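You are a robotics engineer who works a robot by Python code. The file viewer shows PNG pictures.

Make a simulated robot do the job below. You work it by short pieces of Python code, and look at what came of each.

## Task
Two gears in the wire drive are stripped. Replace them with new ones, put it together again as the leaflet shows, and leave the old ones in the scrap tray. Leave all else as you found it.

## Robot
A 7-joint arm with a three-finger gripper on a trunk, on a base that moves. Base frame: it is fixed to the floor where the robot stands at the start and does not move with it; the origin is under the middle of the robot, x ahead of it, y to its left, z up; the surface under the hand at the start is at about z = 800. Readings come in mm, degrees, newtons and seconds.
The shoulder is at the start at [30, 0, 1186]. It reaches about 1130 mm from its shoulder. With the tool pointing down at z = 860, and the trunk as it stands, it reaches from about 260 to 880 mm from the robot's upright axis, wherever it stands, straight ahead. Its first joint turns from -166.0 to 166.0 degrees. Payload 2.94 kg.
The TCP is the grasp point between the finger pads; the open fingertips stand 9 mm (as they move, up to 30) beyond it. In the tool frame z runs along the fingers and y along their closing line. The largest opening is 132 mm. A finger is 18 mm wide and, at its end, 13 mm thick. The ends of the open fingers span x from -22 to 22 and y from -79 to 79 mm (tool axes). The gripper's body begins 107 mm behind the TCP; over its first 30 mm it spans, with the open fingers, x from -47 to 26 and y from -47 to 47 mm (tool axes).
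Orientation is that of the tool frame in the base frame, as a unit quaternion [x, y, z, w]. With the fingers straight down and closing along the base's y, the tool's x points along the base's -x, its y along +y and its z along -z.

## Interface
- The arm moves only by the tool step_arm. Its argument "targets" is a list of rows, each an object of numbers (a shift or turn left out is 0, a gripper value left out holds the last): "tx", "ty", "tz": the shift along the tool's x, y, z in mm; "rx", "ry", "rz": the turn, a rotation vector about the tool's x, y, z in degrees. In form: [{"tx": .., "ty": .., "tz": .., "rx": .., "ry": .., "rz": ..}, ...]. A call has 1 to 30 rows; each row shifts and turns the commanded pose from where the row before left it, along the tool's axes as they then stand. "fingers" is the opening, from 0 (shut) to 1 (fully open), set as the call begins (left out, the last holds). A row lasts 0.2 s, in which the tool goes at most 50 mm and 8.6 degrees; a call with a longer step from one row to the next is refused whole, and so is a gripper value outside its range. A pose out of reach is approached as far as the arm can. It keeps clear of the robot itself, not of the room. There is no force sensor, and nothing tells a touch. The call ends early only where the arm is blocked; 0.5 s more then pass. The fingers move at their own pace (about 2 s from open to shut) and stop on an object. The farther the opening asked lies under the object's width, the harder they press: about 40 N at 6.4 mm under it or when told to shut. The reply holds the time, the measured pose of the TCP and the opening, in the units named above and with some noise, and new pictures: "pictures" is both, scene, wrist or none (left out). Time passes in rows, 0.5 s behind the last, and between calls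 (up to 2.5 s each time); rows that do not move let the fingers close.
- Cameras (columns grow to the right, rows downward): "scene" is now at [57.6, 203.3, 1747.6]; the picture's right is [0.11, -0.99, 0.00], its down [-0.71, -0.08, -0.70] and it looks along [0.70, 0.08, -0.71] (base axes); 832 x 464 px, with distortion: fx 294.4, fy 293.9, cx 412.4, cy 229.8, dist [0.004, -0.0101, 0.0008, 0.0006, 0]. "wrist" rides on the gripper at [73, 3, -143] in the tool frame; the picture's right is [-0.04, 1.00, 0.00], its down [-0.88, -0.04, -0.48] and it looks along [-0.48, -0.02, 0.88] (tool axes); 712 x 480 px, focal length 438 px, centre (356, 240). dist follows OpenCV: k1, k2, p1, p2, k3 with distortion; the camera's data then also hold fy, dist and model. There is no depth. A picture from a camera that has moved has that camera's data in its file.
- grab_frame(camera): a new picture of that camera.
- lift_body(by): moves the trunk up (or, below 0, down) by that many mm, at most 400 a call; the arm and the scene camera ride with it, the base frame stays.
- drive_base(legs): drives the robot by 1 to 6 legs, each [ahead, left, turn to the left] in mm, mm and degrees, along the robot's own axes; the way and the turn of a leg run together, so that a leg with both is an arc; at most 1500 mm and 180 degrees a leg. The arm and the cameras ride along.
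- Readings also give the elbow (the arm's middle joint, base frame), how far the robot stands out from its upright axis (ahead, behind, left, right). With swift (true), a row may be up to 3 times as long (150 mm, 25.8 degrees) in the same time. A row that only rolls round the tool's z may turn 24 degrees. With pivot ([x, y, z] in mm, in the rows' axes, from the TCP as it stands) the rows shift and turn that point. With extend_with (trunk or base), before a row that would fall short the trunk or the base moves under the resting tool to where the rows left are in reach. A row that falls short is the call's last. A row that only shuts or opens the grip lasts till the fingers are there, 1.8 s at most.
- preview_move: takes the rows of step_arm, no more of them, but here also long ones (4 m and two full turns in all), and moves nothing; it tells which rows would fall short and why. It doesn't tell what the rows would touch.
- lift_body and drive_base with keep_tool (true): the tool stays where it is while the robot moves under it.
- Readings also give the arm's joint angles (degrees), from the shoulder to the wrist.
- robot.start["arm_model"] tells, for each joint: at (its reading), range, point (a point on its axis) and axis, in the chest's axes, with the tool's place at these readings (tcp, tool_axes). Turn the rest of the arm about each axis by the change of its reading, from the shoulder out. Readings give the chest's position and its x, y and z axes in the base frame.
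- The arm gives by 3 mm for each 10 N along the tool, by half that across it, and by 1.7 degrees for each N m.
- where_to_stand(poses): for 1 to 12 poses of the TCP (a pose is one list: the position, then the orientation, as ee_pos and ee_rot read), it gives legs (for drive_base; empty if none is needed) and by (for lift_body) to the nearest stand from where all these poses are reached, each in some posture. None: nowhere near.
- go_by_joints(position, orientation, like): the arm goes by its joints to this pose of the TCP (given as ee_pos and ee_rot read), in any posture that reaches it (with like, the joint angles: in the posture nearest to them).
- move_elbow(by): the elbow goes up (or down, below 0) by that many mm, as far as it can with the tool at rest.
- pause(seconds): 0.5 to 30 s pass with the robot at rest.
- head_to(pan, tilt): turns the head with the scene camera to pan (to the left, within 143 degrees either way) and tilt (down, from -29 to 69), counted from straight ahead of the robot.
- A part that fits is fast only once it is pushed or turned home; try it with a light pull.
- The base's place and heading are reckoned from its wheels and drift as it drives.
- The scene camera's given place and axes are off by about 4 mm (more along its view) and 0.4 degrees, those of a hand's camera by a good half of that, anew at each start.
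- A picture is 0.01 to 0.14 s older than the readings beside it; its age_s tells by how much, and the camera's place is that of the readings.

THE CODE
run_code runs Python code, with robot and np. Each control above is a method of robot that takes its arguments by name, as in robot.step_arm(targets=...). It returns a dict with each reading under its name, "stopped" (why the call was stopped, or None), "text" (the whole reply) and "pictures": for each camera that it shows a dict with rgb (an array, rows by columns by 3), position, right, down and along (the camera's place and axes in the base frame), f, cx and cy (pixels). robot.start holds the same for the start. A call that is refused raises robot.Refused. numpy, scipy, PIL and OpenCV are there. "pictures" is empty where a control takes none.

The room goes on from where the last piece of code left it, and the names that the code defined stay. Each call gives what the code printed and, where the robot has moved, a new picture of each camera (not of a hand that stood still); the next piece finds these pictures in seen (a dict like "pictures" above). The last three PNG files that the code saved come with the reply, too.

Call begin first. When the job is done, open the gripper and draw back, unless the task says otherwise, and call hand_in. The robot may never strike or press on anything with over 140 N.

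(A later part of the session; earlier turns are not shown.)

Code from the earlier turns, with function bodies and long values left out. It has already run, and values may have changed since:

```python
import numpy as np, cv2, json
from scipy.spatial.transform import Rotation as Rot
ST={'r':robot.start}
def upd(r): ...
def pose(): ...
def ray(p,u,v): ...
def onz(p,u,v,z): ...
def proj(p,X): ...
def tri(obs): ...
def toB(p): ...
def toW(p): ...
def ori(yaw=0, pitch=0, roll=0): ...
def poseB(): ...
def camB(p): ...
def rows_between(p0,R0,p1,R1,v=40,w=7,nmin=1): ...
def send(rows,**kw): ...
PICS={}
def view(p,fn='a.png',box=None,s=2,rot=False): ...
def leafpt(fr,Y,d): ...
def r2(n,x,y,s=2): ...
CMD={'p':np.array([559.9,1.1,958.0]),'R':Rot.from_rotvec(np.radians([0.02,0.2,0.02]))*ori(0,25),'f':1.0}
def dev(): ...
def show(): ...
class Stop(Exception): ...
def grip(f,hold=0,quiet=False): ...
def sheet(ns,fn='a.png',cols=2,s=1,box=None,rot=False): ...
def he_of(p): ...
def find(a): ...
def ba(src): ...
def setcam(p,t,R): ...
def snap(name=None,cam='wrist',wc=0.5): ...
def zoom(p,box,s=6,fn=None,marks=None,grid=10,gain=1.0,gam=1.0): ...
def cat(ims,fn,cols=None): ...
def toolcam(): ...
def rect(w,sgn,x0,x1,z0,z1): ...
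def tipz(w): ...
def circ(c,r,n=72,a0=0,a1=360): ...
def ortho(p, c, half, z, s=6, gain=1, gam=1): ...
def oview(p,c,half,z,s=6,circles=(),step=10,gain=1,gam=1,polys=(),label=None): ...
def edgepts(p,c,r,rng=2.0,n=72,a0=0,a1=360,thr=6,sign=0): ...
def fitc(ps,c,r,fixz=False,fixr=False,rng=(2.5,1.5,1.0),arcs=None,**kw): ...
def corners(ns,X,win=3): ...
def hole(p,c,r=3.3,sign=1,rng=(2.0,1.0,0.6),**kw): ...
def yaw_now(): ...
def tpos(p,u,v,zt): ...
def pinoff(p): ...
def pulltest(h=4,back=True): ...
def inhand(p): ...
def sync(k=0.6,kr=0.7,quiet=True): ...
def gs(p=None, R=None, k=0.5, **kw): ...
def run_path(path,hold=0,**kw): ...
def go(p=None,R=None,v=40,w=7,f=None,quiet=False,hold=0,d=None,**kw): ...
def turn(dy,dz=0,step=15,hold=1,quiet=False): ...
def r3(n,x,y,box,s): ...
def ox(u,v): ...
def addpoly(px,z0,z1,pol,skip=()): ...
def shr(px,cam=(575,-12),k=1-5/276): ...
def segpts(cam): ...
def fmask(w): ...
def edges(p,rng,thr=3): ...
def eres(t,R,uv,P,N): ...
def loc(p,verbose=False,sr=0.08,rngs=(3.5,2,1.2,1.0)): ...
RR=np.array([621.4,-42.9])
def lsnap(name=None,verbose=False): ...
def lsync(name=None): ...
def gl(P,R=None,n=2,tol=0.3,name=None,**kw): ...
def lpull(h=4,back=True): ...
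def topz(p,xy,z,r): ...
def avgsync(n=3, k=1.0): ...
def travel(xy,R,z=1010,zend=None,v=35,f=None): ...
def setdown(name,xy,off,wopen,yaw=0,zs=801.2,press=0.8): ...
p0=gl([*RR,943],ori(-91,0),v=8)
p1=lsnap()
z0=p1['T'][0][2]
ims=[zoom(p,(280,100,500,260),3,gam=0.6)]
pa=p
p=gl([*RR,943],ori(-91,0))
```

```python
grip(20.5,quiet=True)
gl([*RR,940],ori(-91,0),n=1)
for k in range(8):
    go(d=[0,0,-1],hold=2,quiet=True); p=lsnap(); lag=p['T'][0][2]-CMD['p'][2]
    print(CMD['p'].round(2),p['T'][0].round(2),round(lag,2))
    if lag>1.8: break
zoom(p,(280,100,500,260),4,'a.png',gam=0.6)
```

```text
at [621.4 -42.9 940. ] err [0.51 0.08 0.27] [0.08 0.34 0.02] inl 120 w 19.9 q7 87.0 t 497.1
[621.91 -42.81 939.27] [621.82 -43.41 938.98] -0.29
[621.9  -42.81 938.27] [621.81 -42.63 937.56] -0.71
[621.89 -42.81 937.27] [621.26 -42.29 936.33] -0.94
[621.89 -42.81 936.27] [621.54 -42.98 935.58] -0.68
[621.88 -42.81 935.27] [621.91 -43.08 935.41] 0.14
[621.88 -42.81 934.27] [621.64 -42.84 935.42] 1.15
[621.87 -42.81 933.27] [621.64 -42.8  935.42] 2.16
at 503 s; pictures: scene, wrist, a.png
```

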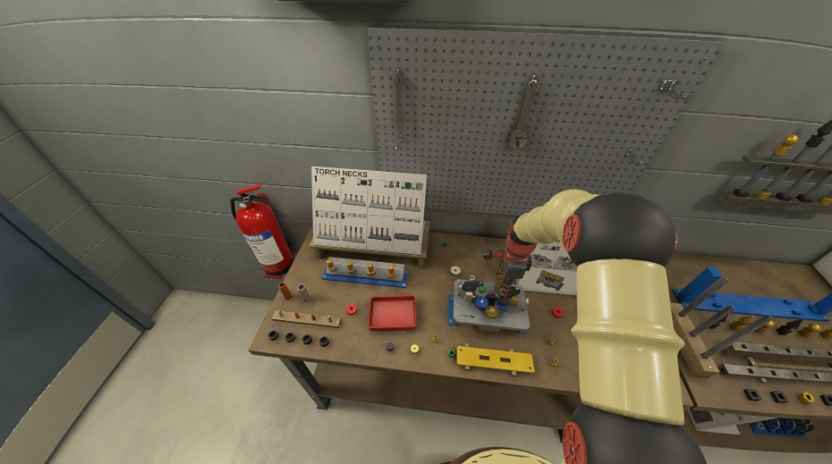

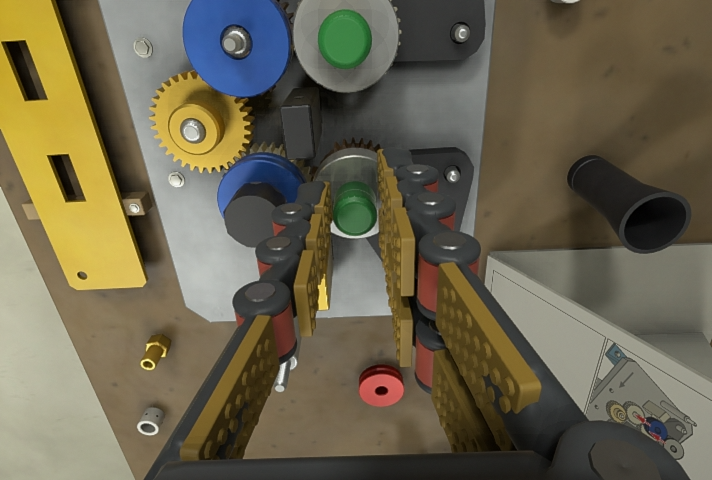

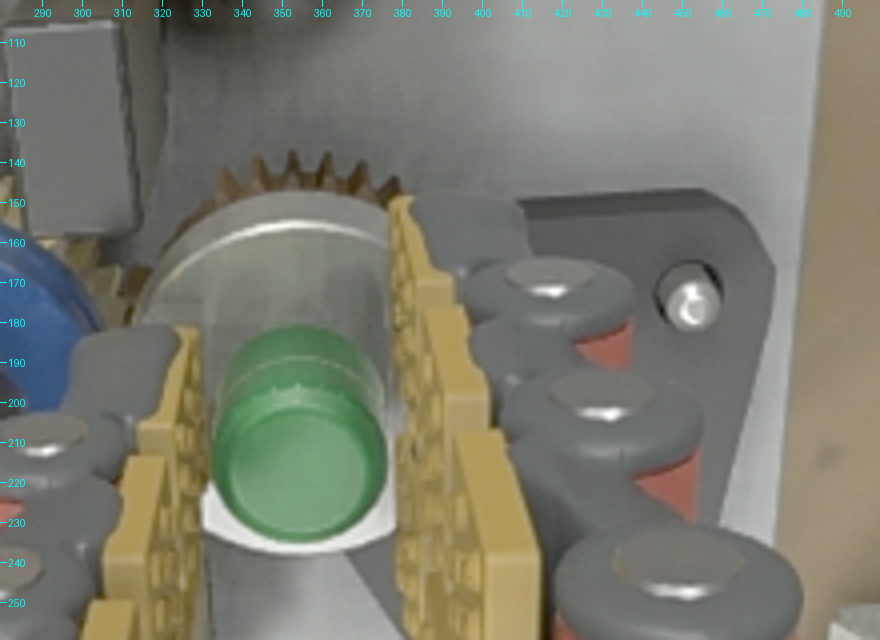

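```python
go([*RR,935.9],ori(-91,0),hold=1,quiet=True)
grip(13,hold=3)
go([*RR,933.5],ori(-91,0),v=1,hold=2,quiet=True)
pA=lsnap(); print(pA['T'][0])
base=CMD['p'].copy(); Rb=ori(-91,0)
piv=base+Rb.apply([-16.5,0,22.5])
def lever(th,dz=0):
    R=ori(-91,-th); return piv+(R*Rb.inv()).apply(base-piv)+[0,0,dz],R
ims=[zoom(pA,(280,120,440,260),4,gam=0.6)];PL=[pA]
for th in (3,6,9):
    P,R=lever(th); go(P,R,w=1,hold=2,quiet=True); p=lsnap(); PL.append(p)
    print(th,P.round(2),(p['T'][0]-P).round(2),np.degrees((p['T'][1]*R.inv()).as_rotvec()),ST['r']['width'])
    ims.append(zoom(p,(280,120,440,260),4,gam=0.6))
cat(ims,'a.png',2)
cat([oview(x,(635,-45),(40,45),900,6,gam=0.6) for x in PL],'b.png',2)
```

```text
t 504.6 cmd [621.4 -42.9 935.9] [-91.   0.  -0.] dev [ 0.2  0.6 -2.7] [-0.1 -0.3  0. ] w 17.0 q [3.4, 20.9, 33.5, 85.0, 0.0, 40.2, 87.3] trunk -254.0
[621.14 -42.55 935.12]
3 [621.36 -44.1  934.3 ] [0.33 0.24 1.21] [-0.13 -0.29 -0.35] 17.0
6 [621.34 -45.34 935.07] [0.14 0.13 1.07] [-0.23 -0.62 -0.45] 17.0
9 [621.32 -46.62 935.77] [ 0.43 -0.09  1.02] [-0.05 -0.25 -0.26] 17.0
at 510 s; pictures: scene, wrist, a.png, b.png
```

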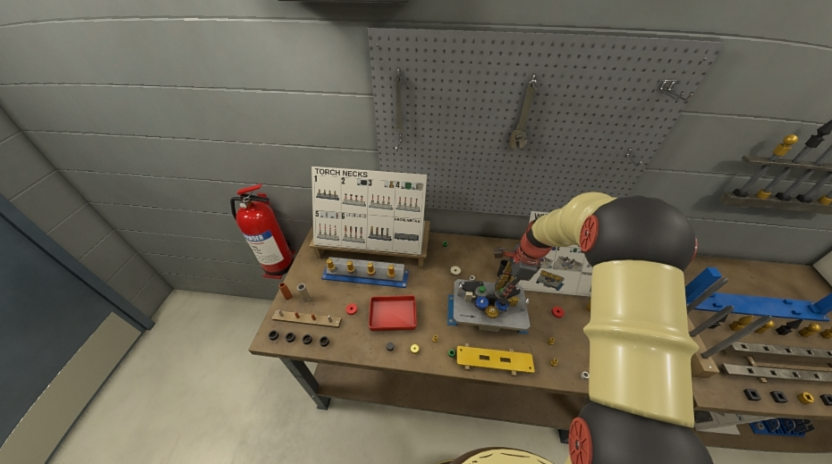

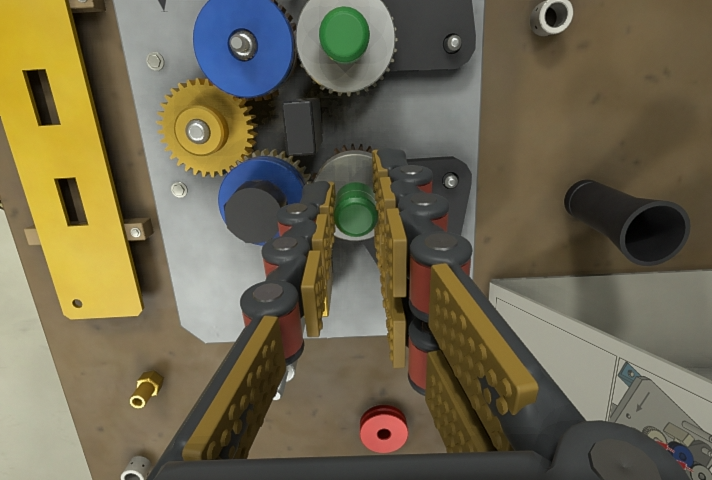

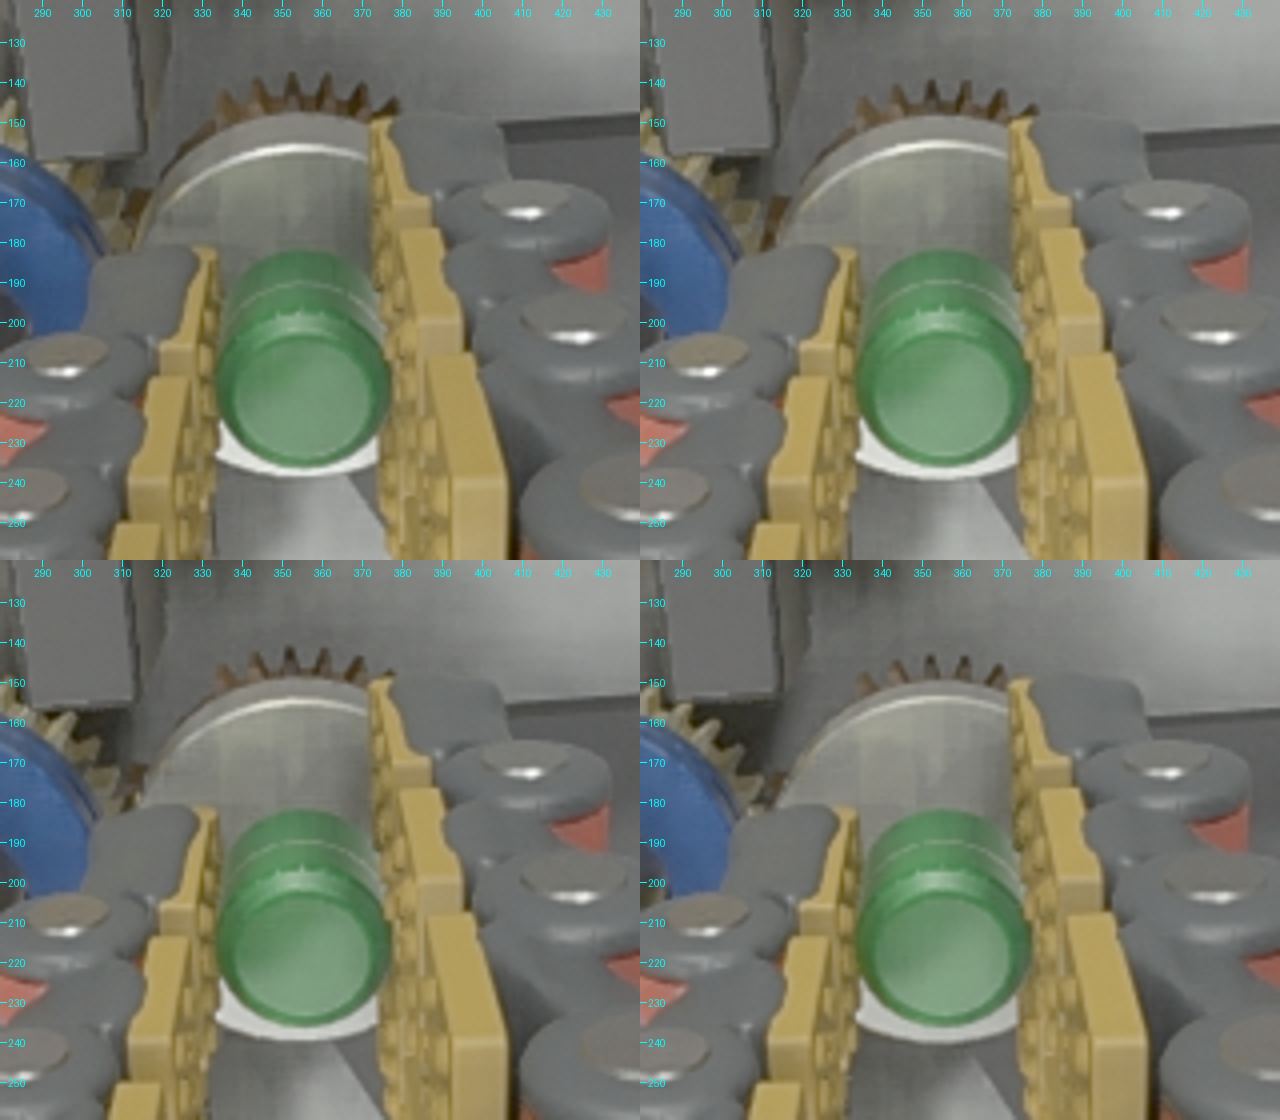

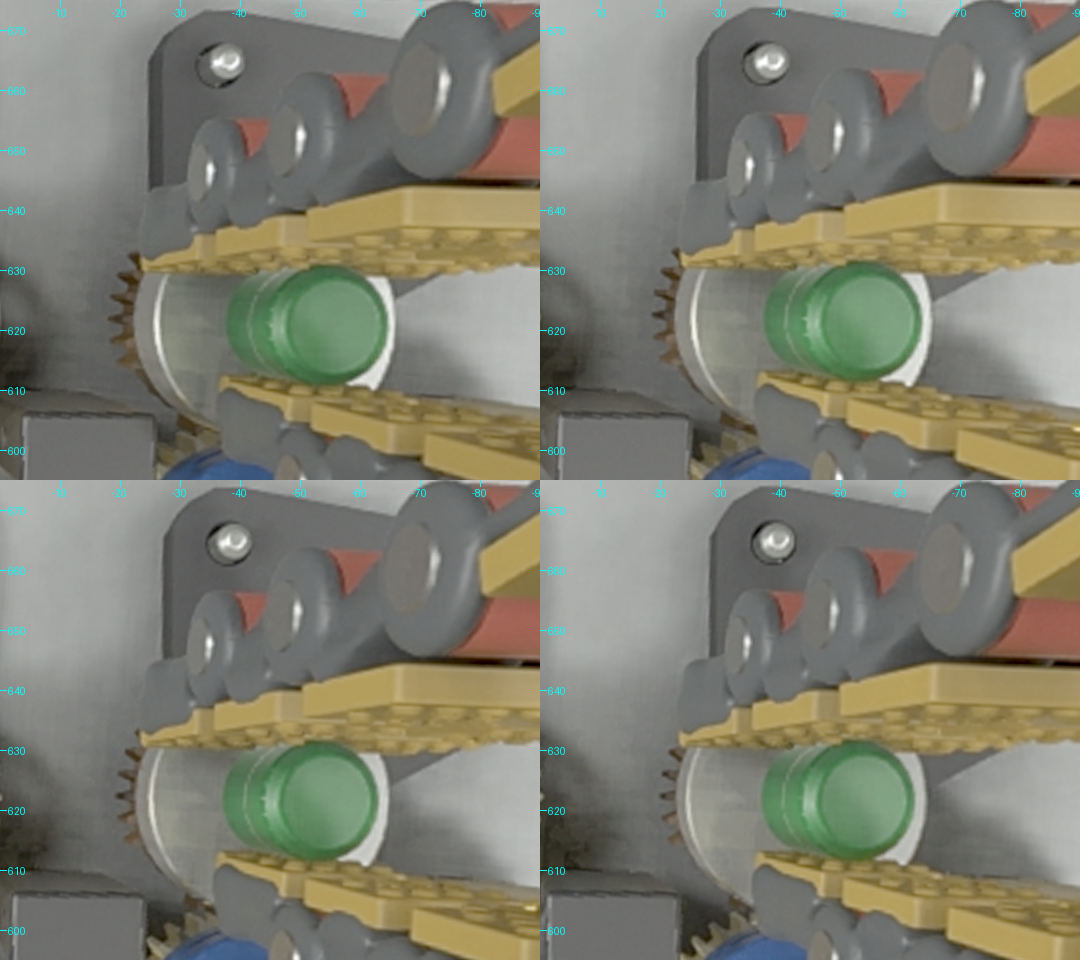

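```python
ims=[];PL2=[]
for z in (938.0,941,944):
    go([*RR,z],ori(-91,0),w=1.5,v=1.5,hold=2,quiet=True); p=lsnap(); PL2.append(p)
    print(z,(p['T'][0]-CMD['p']).round(2))
    ims.append(zoom(p,(280,120,480,260),3,gam=0.6))
cat(ims,'a.png',2)
cat([oview(x,(635,-45),(40,45),900,6,gam=0.6) for x in [pA]+PL2],'b.png',2)
```

```text
938.0 [ 0.4   0.2  -1.36]
941 [ 0.84 -0.28 -0.69]
944 [ 0.57 -0.49 -1.04]
at 514 s; pictures: scene, wrist, a.png, b.png
```

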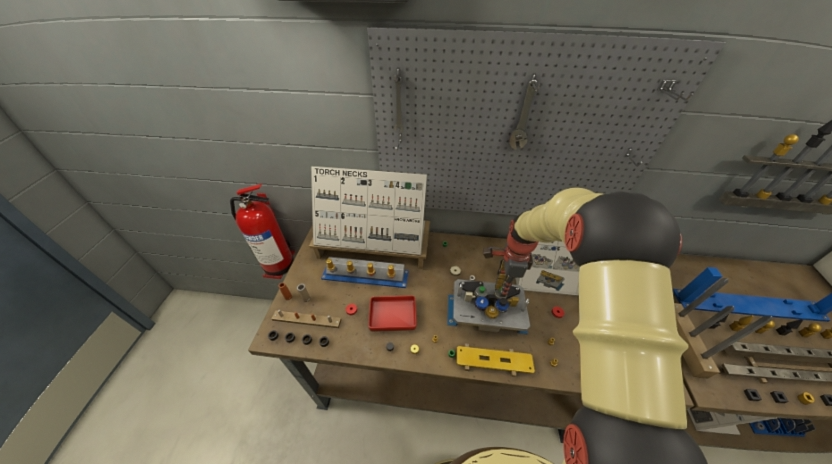

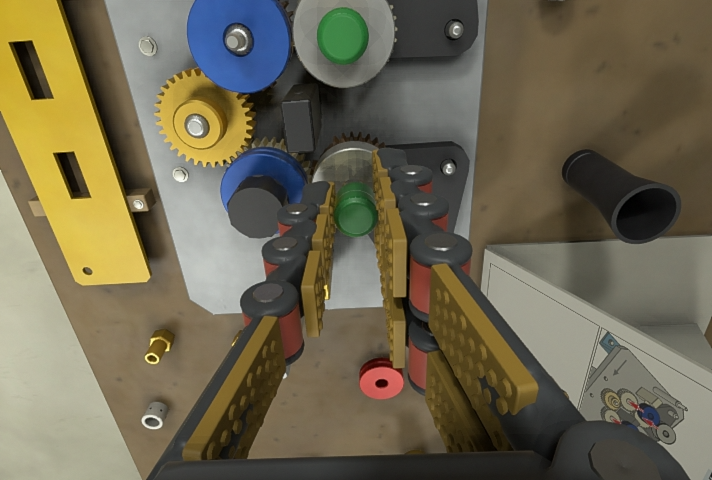

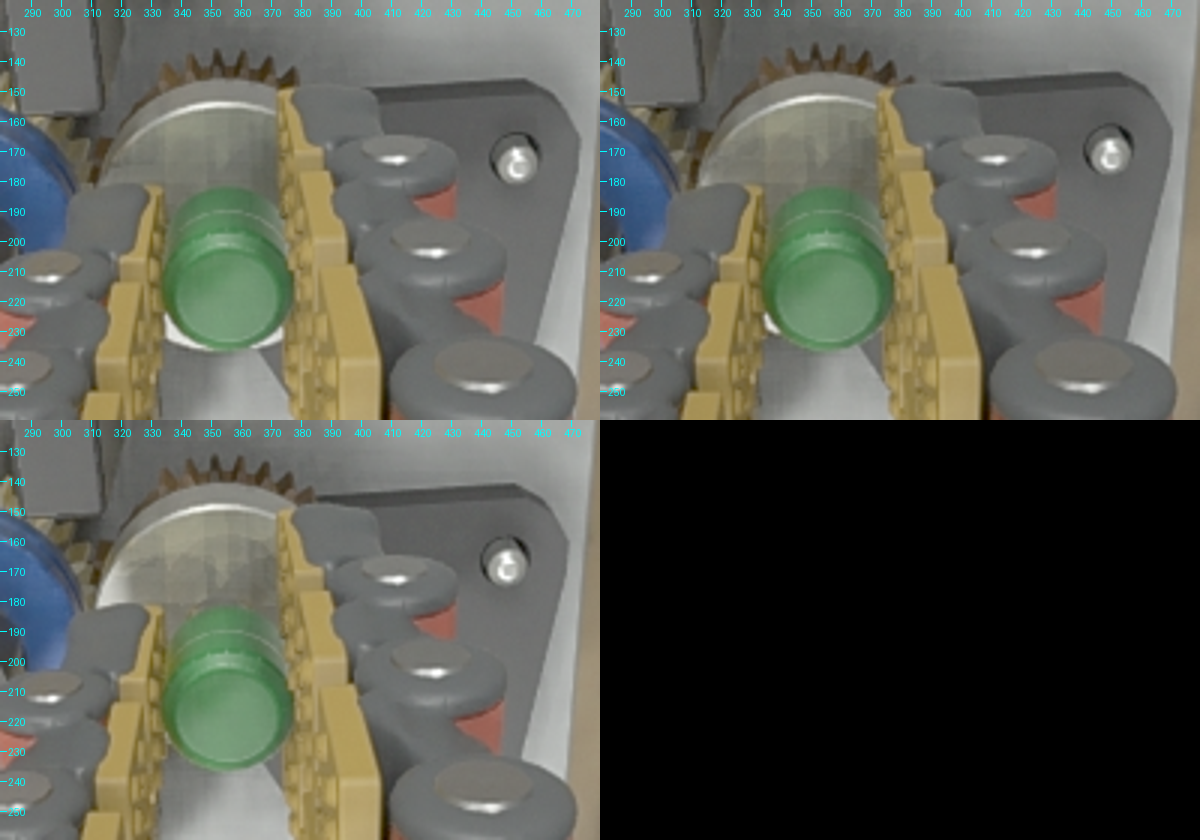

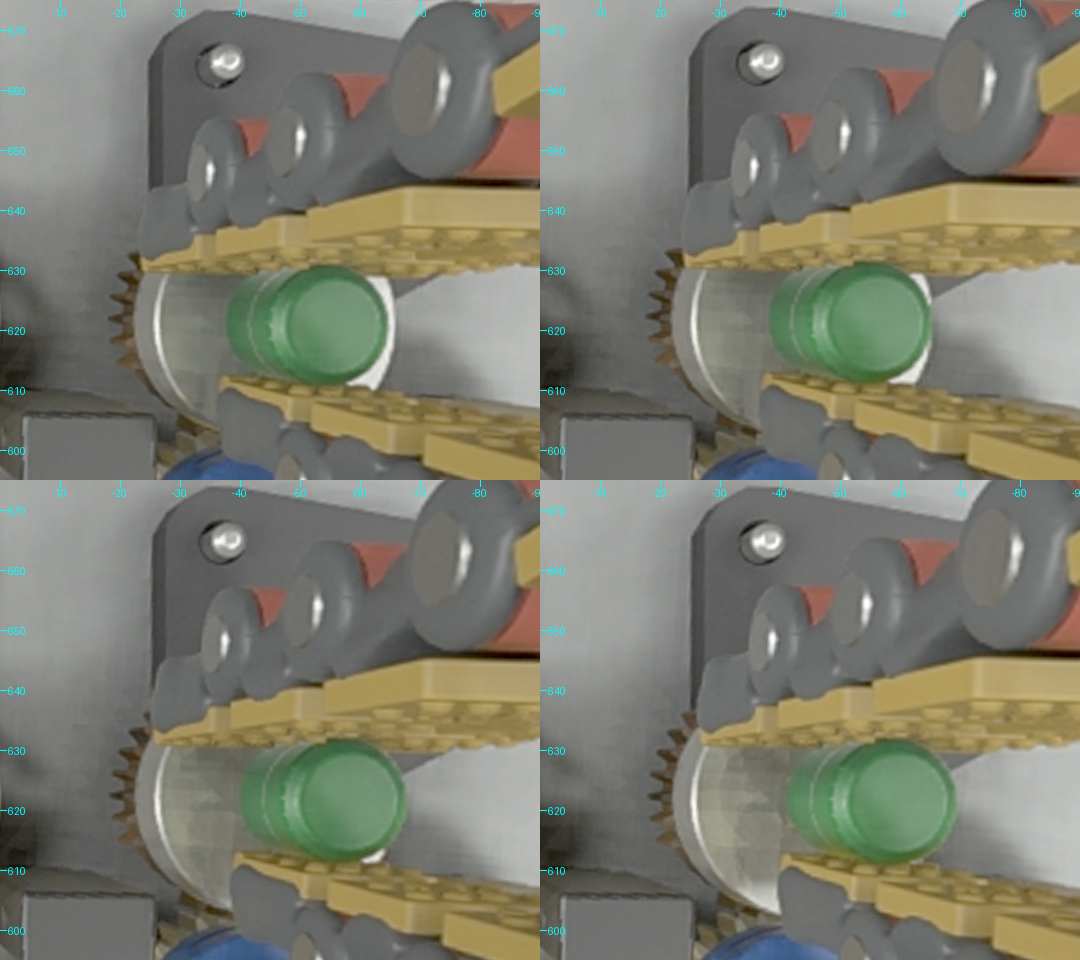

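```python
go(d=[0,0,12],v=3,hold=1,quiet=True)
p=gl([*RR,990],ori(-91,0),v=15,name='gcapHeld'); q=inhand(p)
c=fitc([q],[0,0,-11.2],8.8,fixz=True,rng=(1.5,1.0,0.7)); print(c)
zoom(p,(290,100,420,250),6,'b.png',gam=0.7,marks=[proj(q,circ(c[0],c[1])),(proj(q,circ(c[0]-[0,0,17],c[1])),(0,255,0))])
setdown('gcap',(555,-295),28.6,30,zs=801.6,press=0.6)
```

```text
at [621.4 -42.9 990. ] err [-0.46  0.19  0.37] [-0.06 -0.05  0.17] inl 129 w 17.0 q7 87.0 t 517.7
(array([  0.67,   0.31, -11.2 ]), 8.64, 62, 0.1)
sync [-1.8  0.9 -2.1]
t 529.4 cmd [ 555.  -295.   829.6] [ 0.  0. -0.] dev [1.6 0.7 2.8] [-0.2  0.1 -0.2] w 17.0 q [28.5, 30.9, 36.3, 79.8, -0.2, 32.7, -28.5] trunk -254.0
at 532 s; pictures: scene, wrist, b.png, a.png
```

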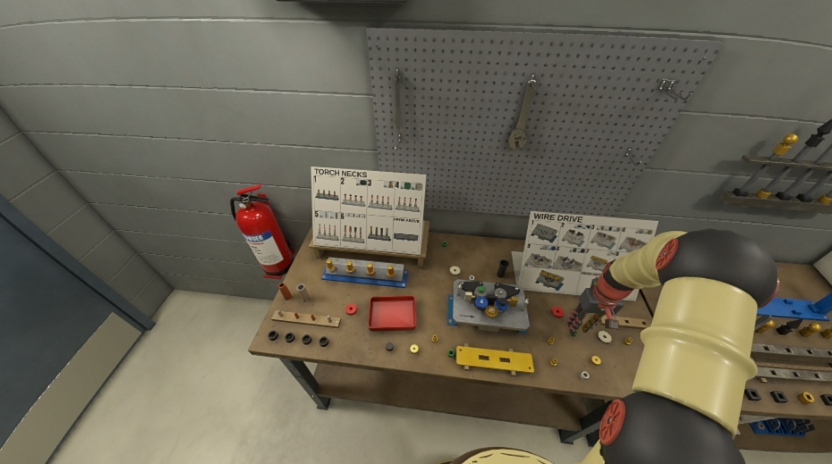

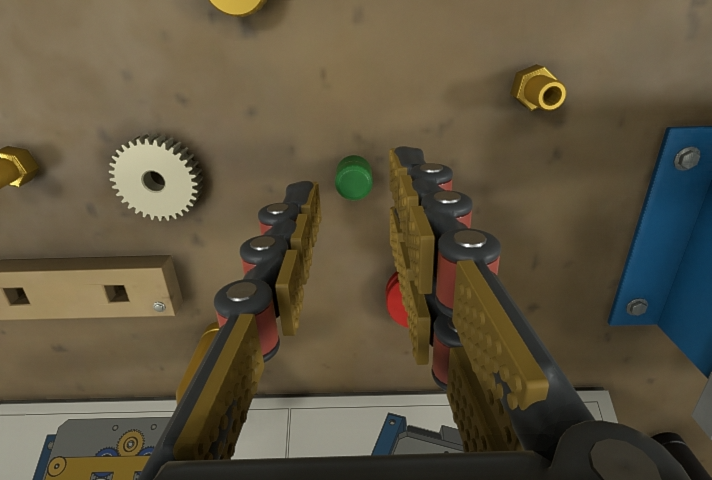

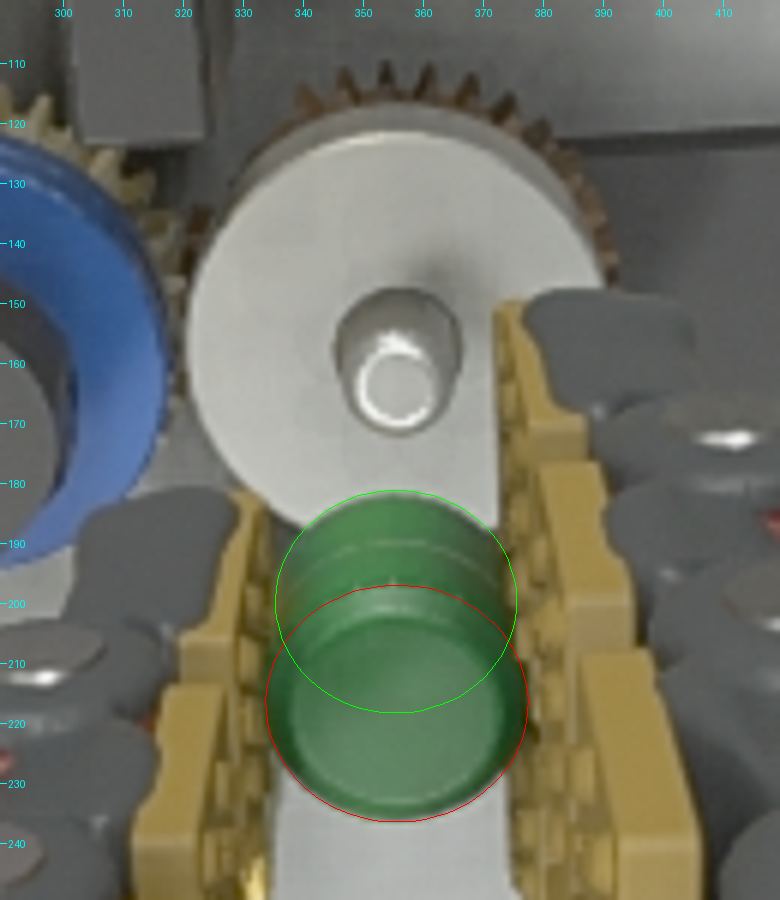

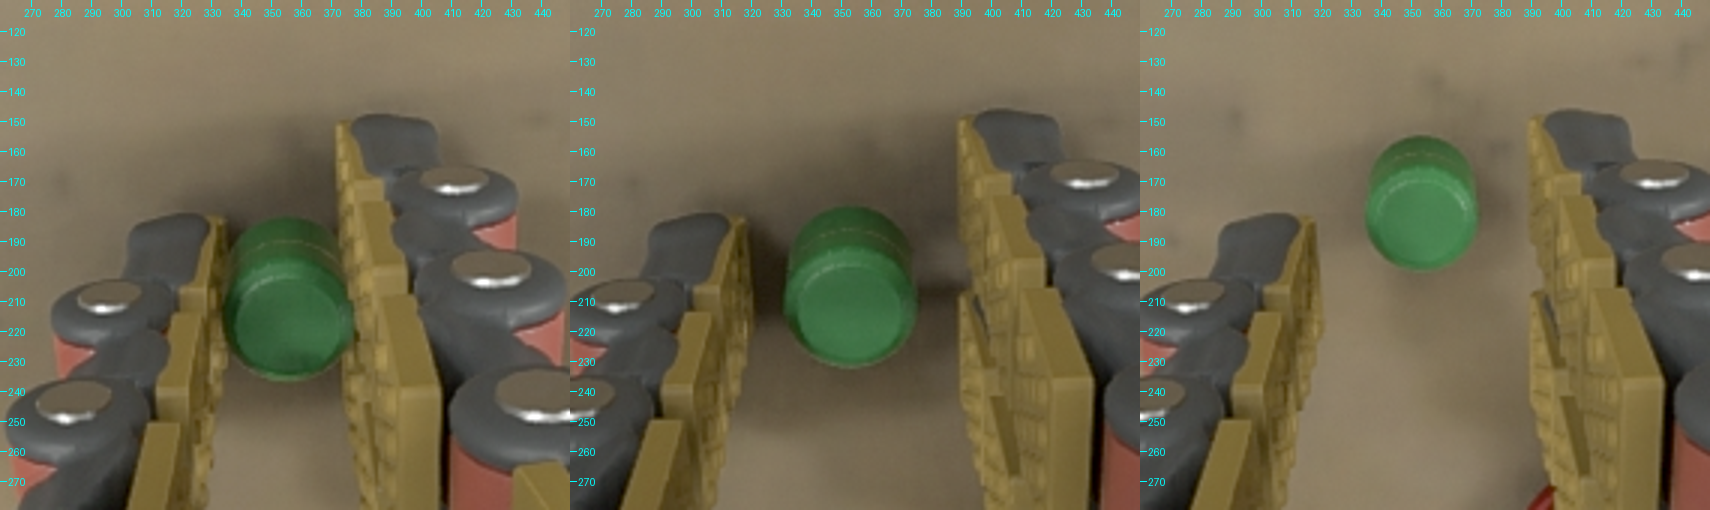

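```python
travel((600,-440),ori(-1,0),z=930); go([600,-440,900],hold=4,quiet=True); avgsync(2); snap('st1',wc=0.5)
go([560,-460,900],hold=4,quiet=True); snap('st2',wc=0.5)
go([560,-400,880],hold=4,quiet=True); snap('st3',wc=0.5)
cat([oview(PICS[n],(590,-450),(55,90),815,4,label=n) for n in ('st1','st2','st3')],'a.png',2)
cat([oview(PICS[n],(602,-11),(20,25),917,9,label=n,gam=0.6,step=5) for n in ('o1','o2','o3','o4','o5','gcapHeld')],'b.png',3)
```

```text
at 540 s; pictures: scene, wrist, a.png, b.png
```

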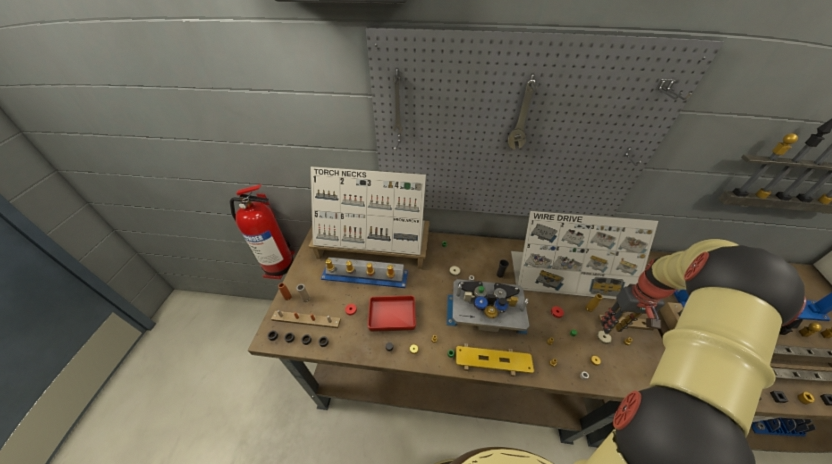

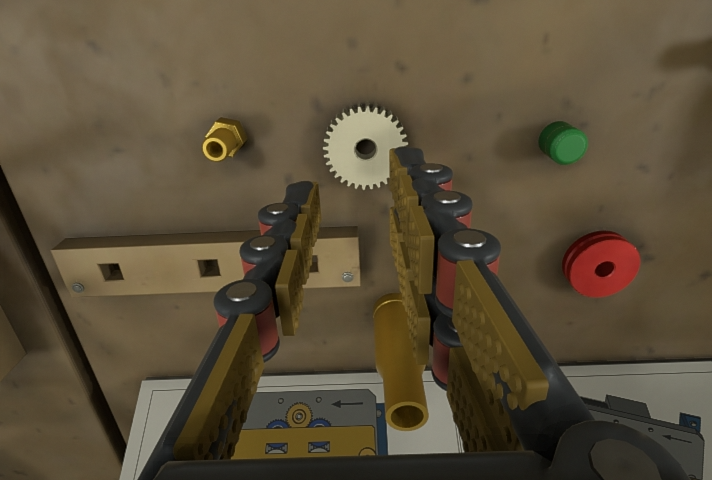

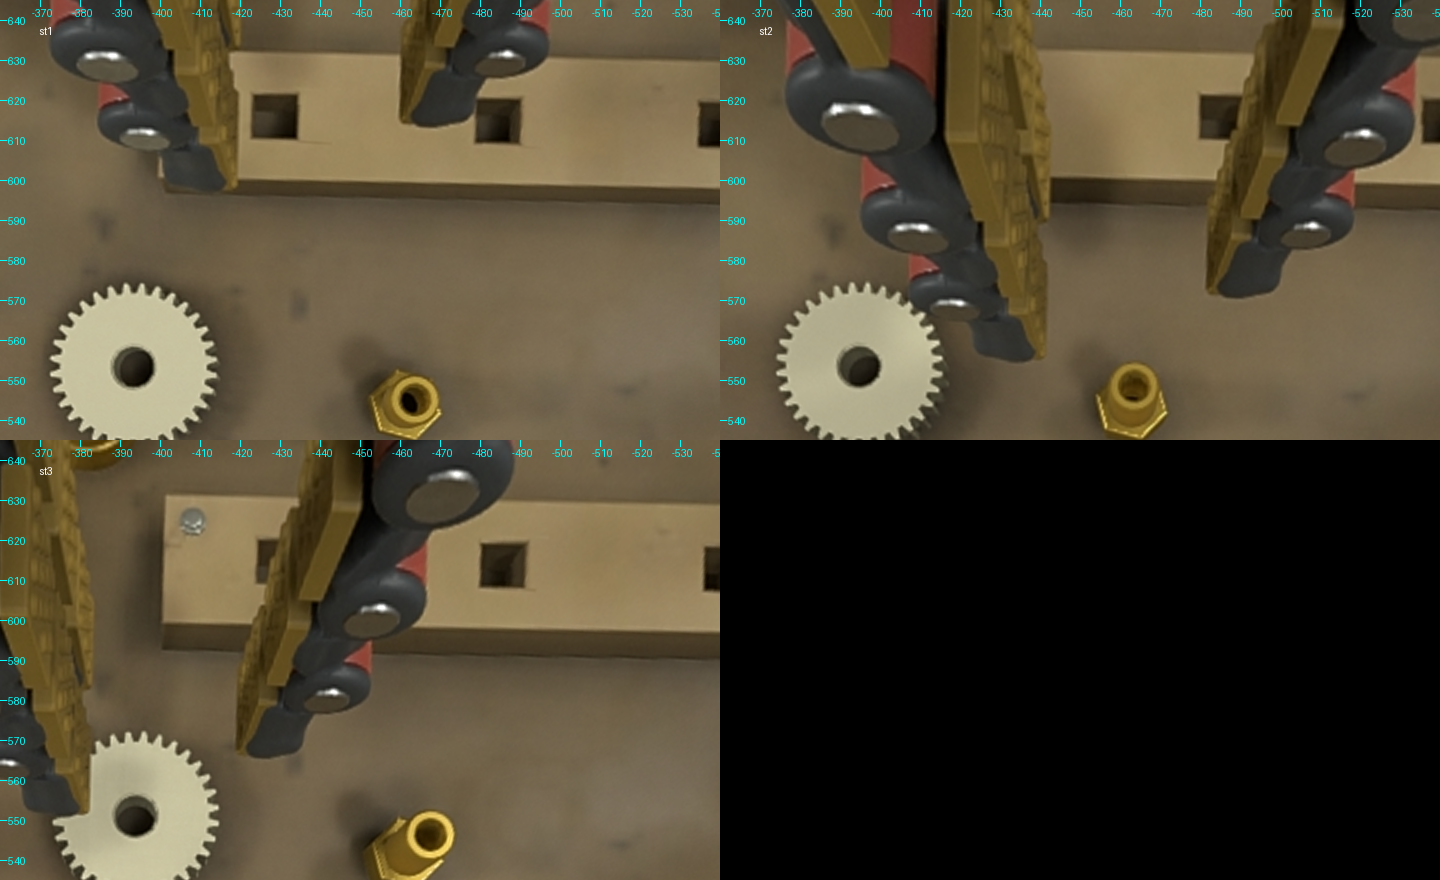

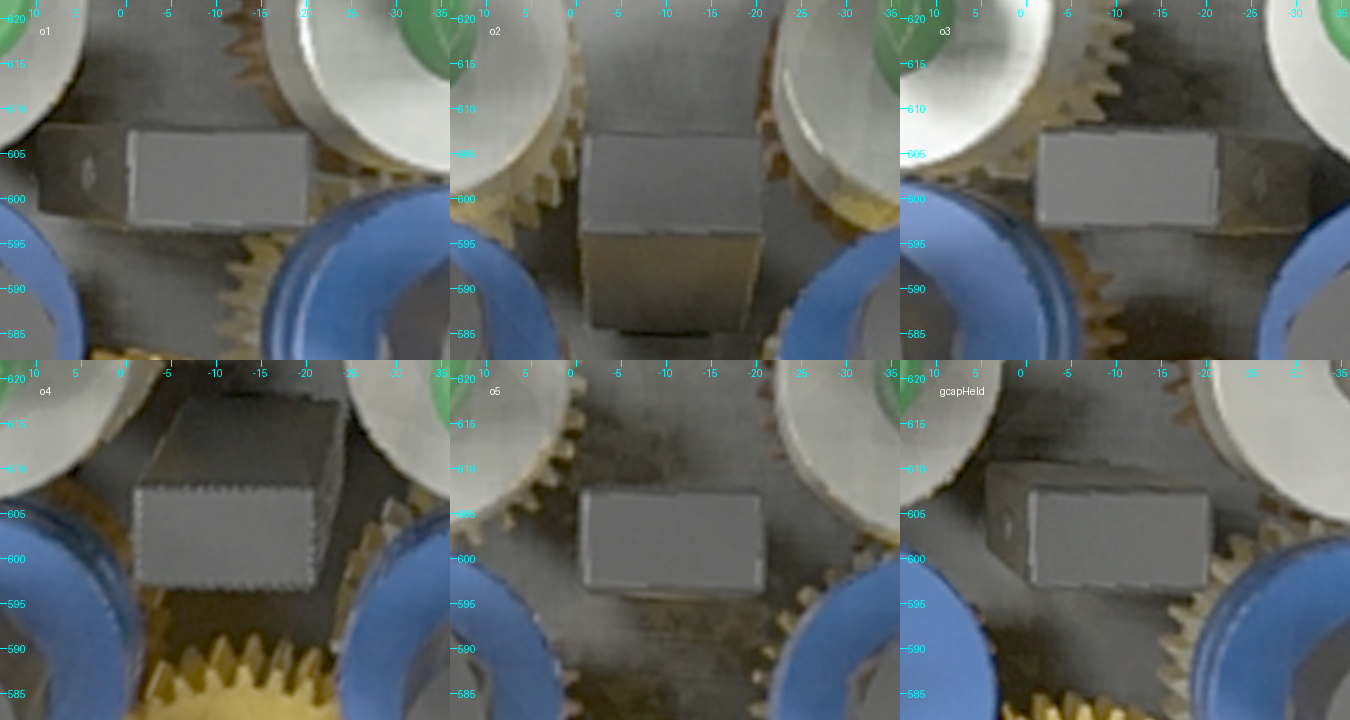

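```python
CG=np.array([602.1,-10.8]); CGg=CG+np.array([-0.04,-2.5])
travel(CGg,ori(-91,0),f=17)
gl([*CGg,965],ori(-91,0),n=3)
p0=gl([*CGg,954],ori(-91,0),v=4,n=3)
go([*CGg,945],v=2,hold=2,quiet=True); p=lsnap(); print(p['T'][0])
go([*CGg,937.3],v=2,hold=2,quiet=True); p1=lsnap('cg1'); print(p1['T'][0])
cat([zoom(x,(260,100,460,280),4,gam=0.7) for x in (p0,p1)],'a.png')
```

```text
at [602.06 -13.3  965.  ] err [ 0.72 -0.32 -0.14] [0.23 0.38 0.07] inl 150 w 16.7 q7 89.4 t 549.2
at [602.06 -13.3  954.  ] err [-0.46  0.63 -0.59] [0.17 0.02 0.02] inl 143 w 16.7 q7 89.7 t 552.7
[602.02 -14.18 945.26]
[603.47 -13.07 937.6 ]
at 556 s; pictures: scene, wrist, a.png
```

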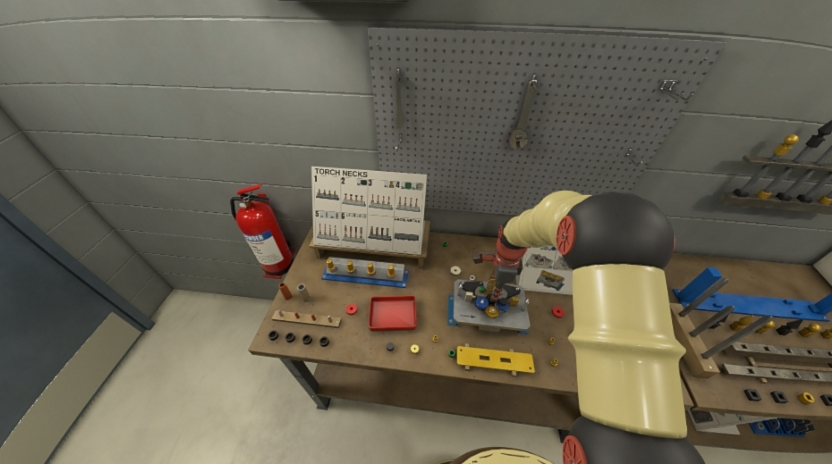

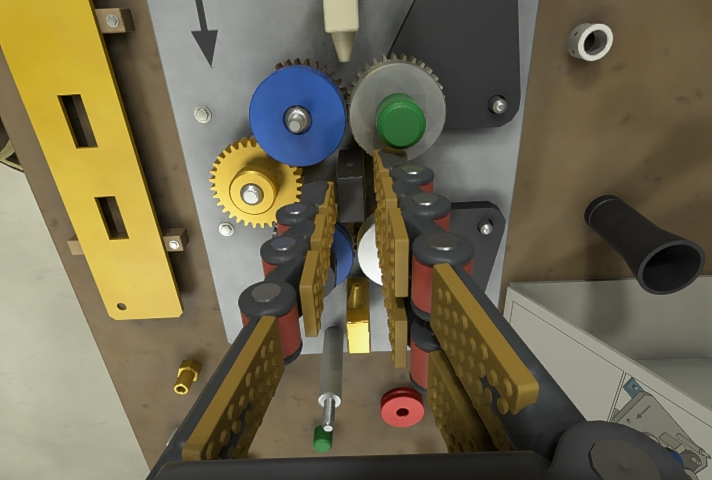

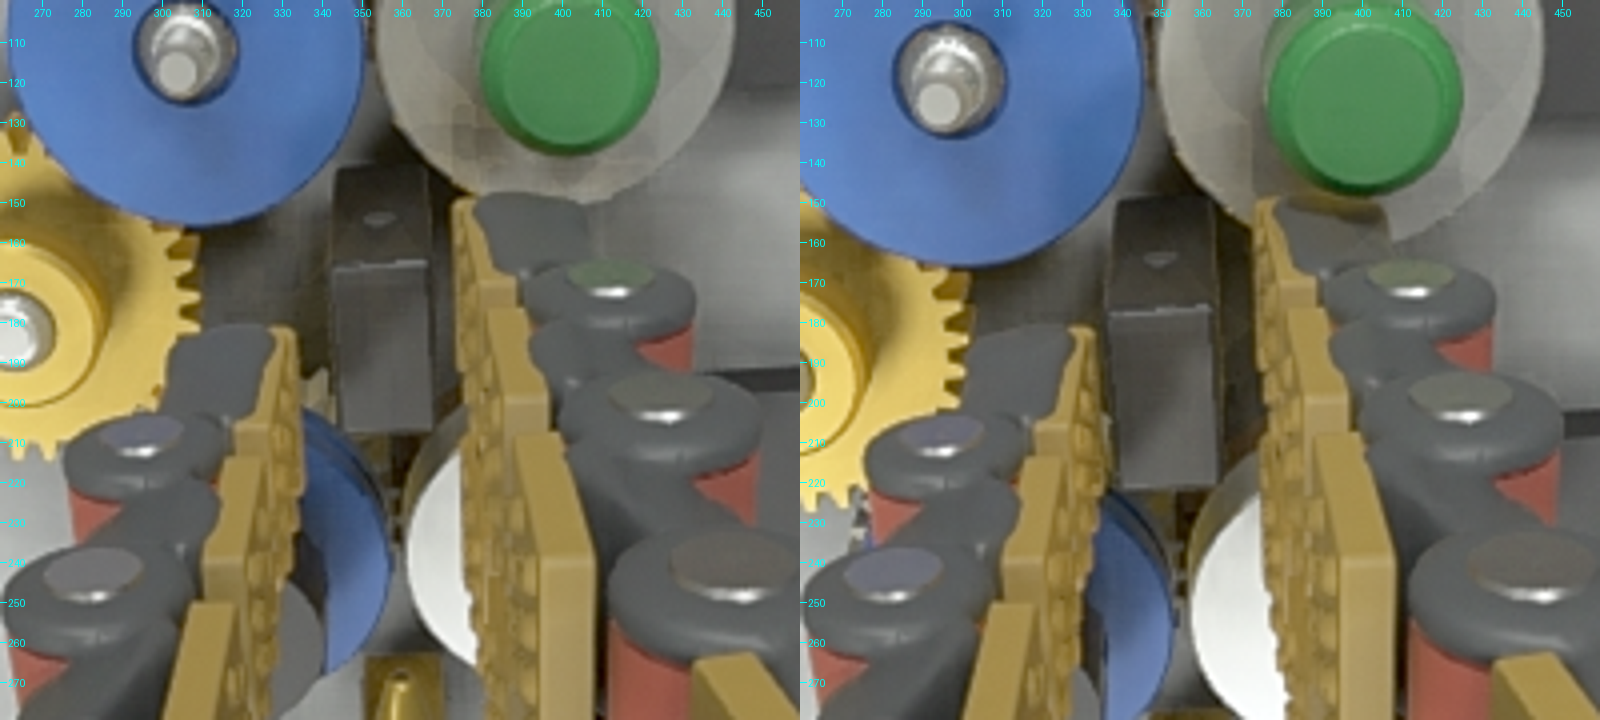

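```python
def lsync(name=None,k=0.7,kr=0.35):
    p=lsnap(name)
    if p['ninl']<60: print('weak fix',p['ninl']); return p
    CMD['p']=CMD['p']+k*(p['T'][0]-CMD['p']); CMD['R']=Rot.from_rotvec(kr*(p['T'][1]*CMD['R'].inv()).as_rotvec())*CMD['R']; return p
def gl(P,R=None,n=3,tol=0.4,name=None,**kw):
    P=np.array(P,float); R=CMD['R'] if R is None else R; kw.setdefault('hold',3)
    go(P,R,quiet=True,**kw)
    for i in range(n+1):
        p=lsnap(name); e=p['T'][0]-P; a=np.degrees((p['T'][1]*R.inv()).as_rotvec())
        if p['ninl']<60: print('weak fix'); break
        if i==n or (abs(e).max()<tol and abs(a).max()<0.4): break
        k=0.9 if abs(e).max()>1.2 else 0.6
        CMD['p']=CMD['p']+k*(p['T'][0]-CMD['p']); CMD['R']=Rot.from_rotvec(0.35*(p['T'][1]*CMD['R'].inv()).as_rotvec())*CMD['R']
        go(P,R,hold=2,quiet=True)
    print('at',P,'err',e.round(2),a.round(2),'it',i,'inl',p['ninl'],'w',ST['r']['width'],'q7',ST['r']['joint angles'][6],'t',ST['r']['clock'])
    return p
p=gl([*CGg,937.3],ori(-91,0))
for k in range(3):
    upd(robot.pause(seconds=0.7)); print(lsnap()['T'][0])
grip(6,hold=3)
p1=lsnap('cg2'); print(p1['T'])
fr,p2=lpull(3); PICS['cg3']=p2
cat([zoom(x,(260,100,460,280),4,gam=0.7) for x in (p1,p2)],'a.png')
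```

```text
at [602.06 -13.3  937.3 ] err [ 0.21 -0.07 -0.2 ] [-0.31 -0.01  0.01] it 1 inl 132 w 16.7 q7 90.5 t 557.1
[602.4  -13.52 937.07]
[602.41 -13.62 937.09]
[602.4  -13.59 937.08]
t 560.8 cmd [602.  -13.3 937.3] [-91.  -0.  -0.] dev [-0.2  2.   0.6] [-0.1  0.2  0. ] w 12.1 q [0.7, 18.4, 34.4, 87.7, 0.1, 39.4, 89.9] trunk -254.0
(array([602.2 , -13.31, 937.23]), Rotation.from_matrix(array([[ 0.02,  1.  , -0.  ],
                            [ 1.  , -0.02, -0.  ],
                            [-0.  , -0.  , -1.  ]])))
pull 3 rose 1.58
at 562 s; pictures: scene, wrist, a.png
```

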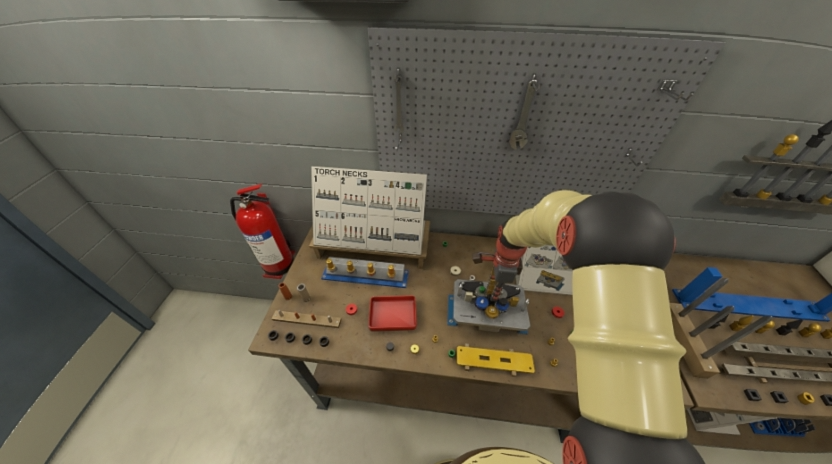

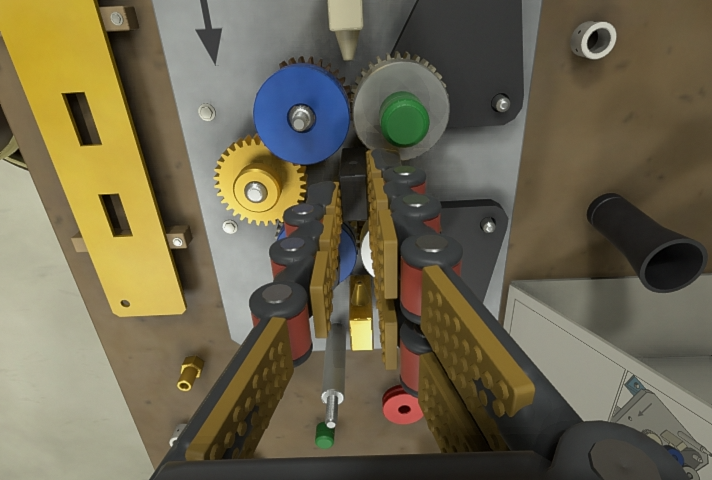

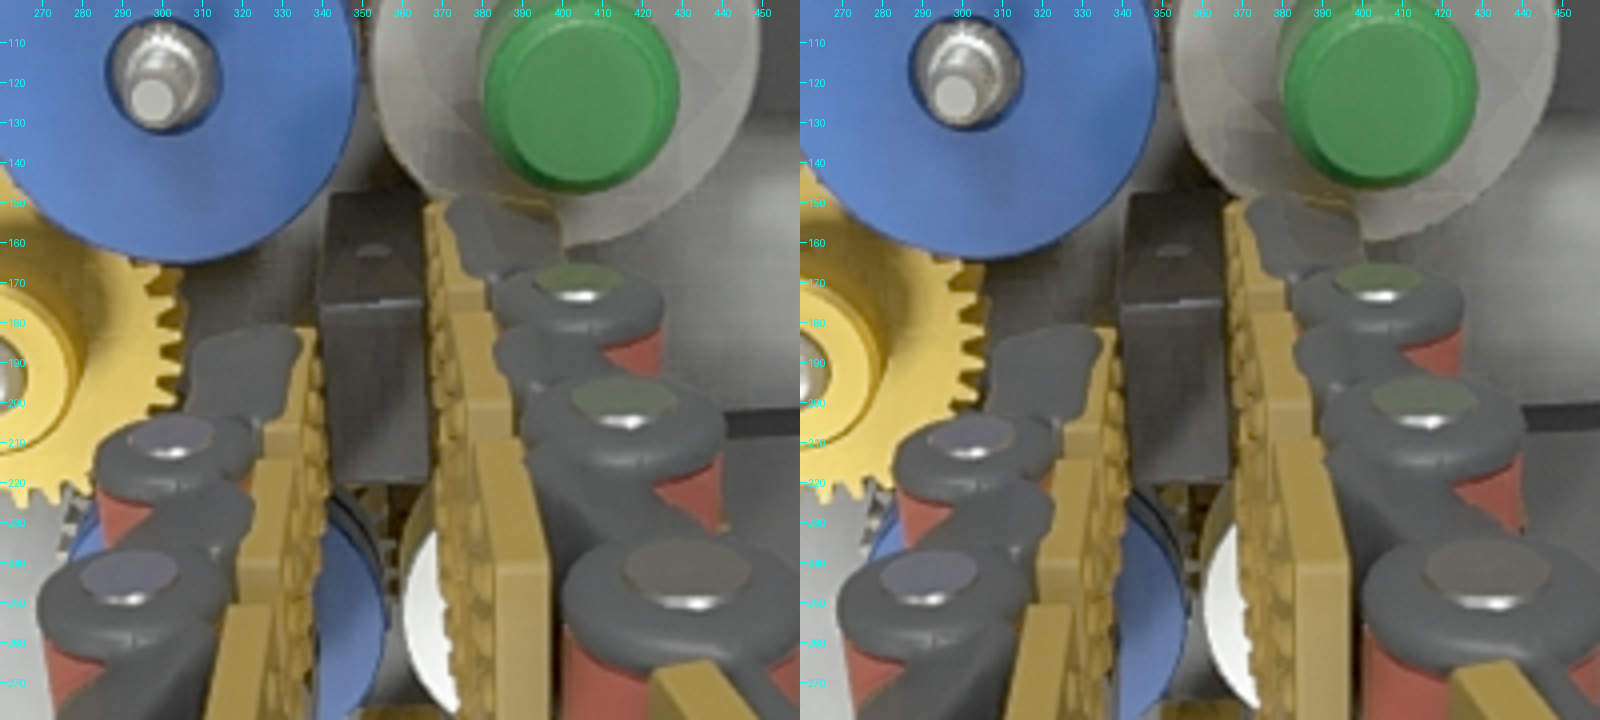

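```python
ims=[]
for k in range(4):
    go(d=[0,0,3],v=1.5,hold=2,quiet=True); p=lsnap(); lag=p['T'][0]-CMD['p']; print(CMD['p'][2].round(1),lag.round(2))
    if lag[2]<-4: break
ims.append(zoom(p,(260,100,460,280),4,gam=0.7))
if lag[2]>-2:
    go(d=[0,0,45],v=6,hold=2,quiet=True)
    p=gl([*CGg,1030],ori(-91,0),name='cgHeld'); ims.append(zoom(p,(260,100,460,280),4,gam=0.6))
cat(ims,'a.png')
```

```text
943.3 [-0.44 -0.13 -0.46]
946.3 [-1.09  0.11  0.08]
949.3 [-1.1  -0.08 -0.44]
952.3 [-1.24  1.13 -0.4 ]
at [ 602.06  -13.3  1030.  ] err [0.15 0.29 0.09] [ 0.1  -0.28  0.04] it 3 inl 171 w 12.1 q7 89.9 t 570.9
at 571 s; pictures: scene, wrist, a.png
```

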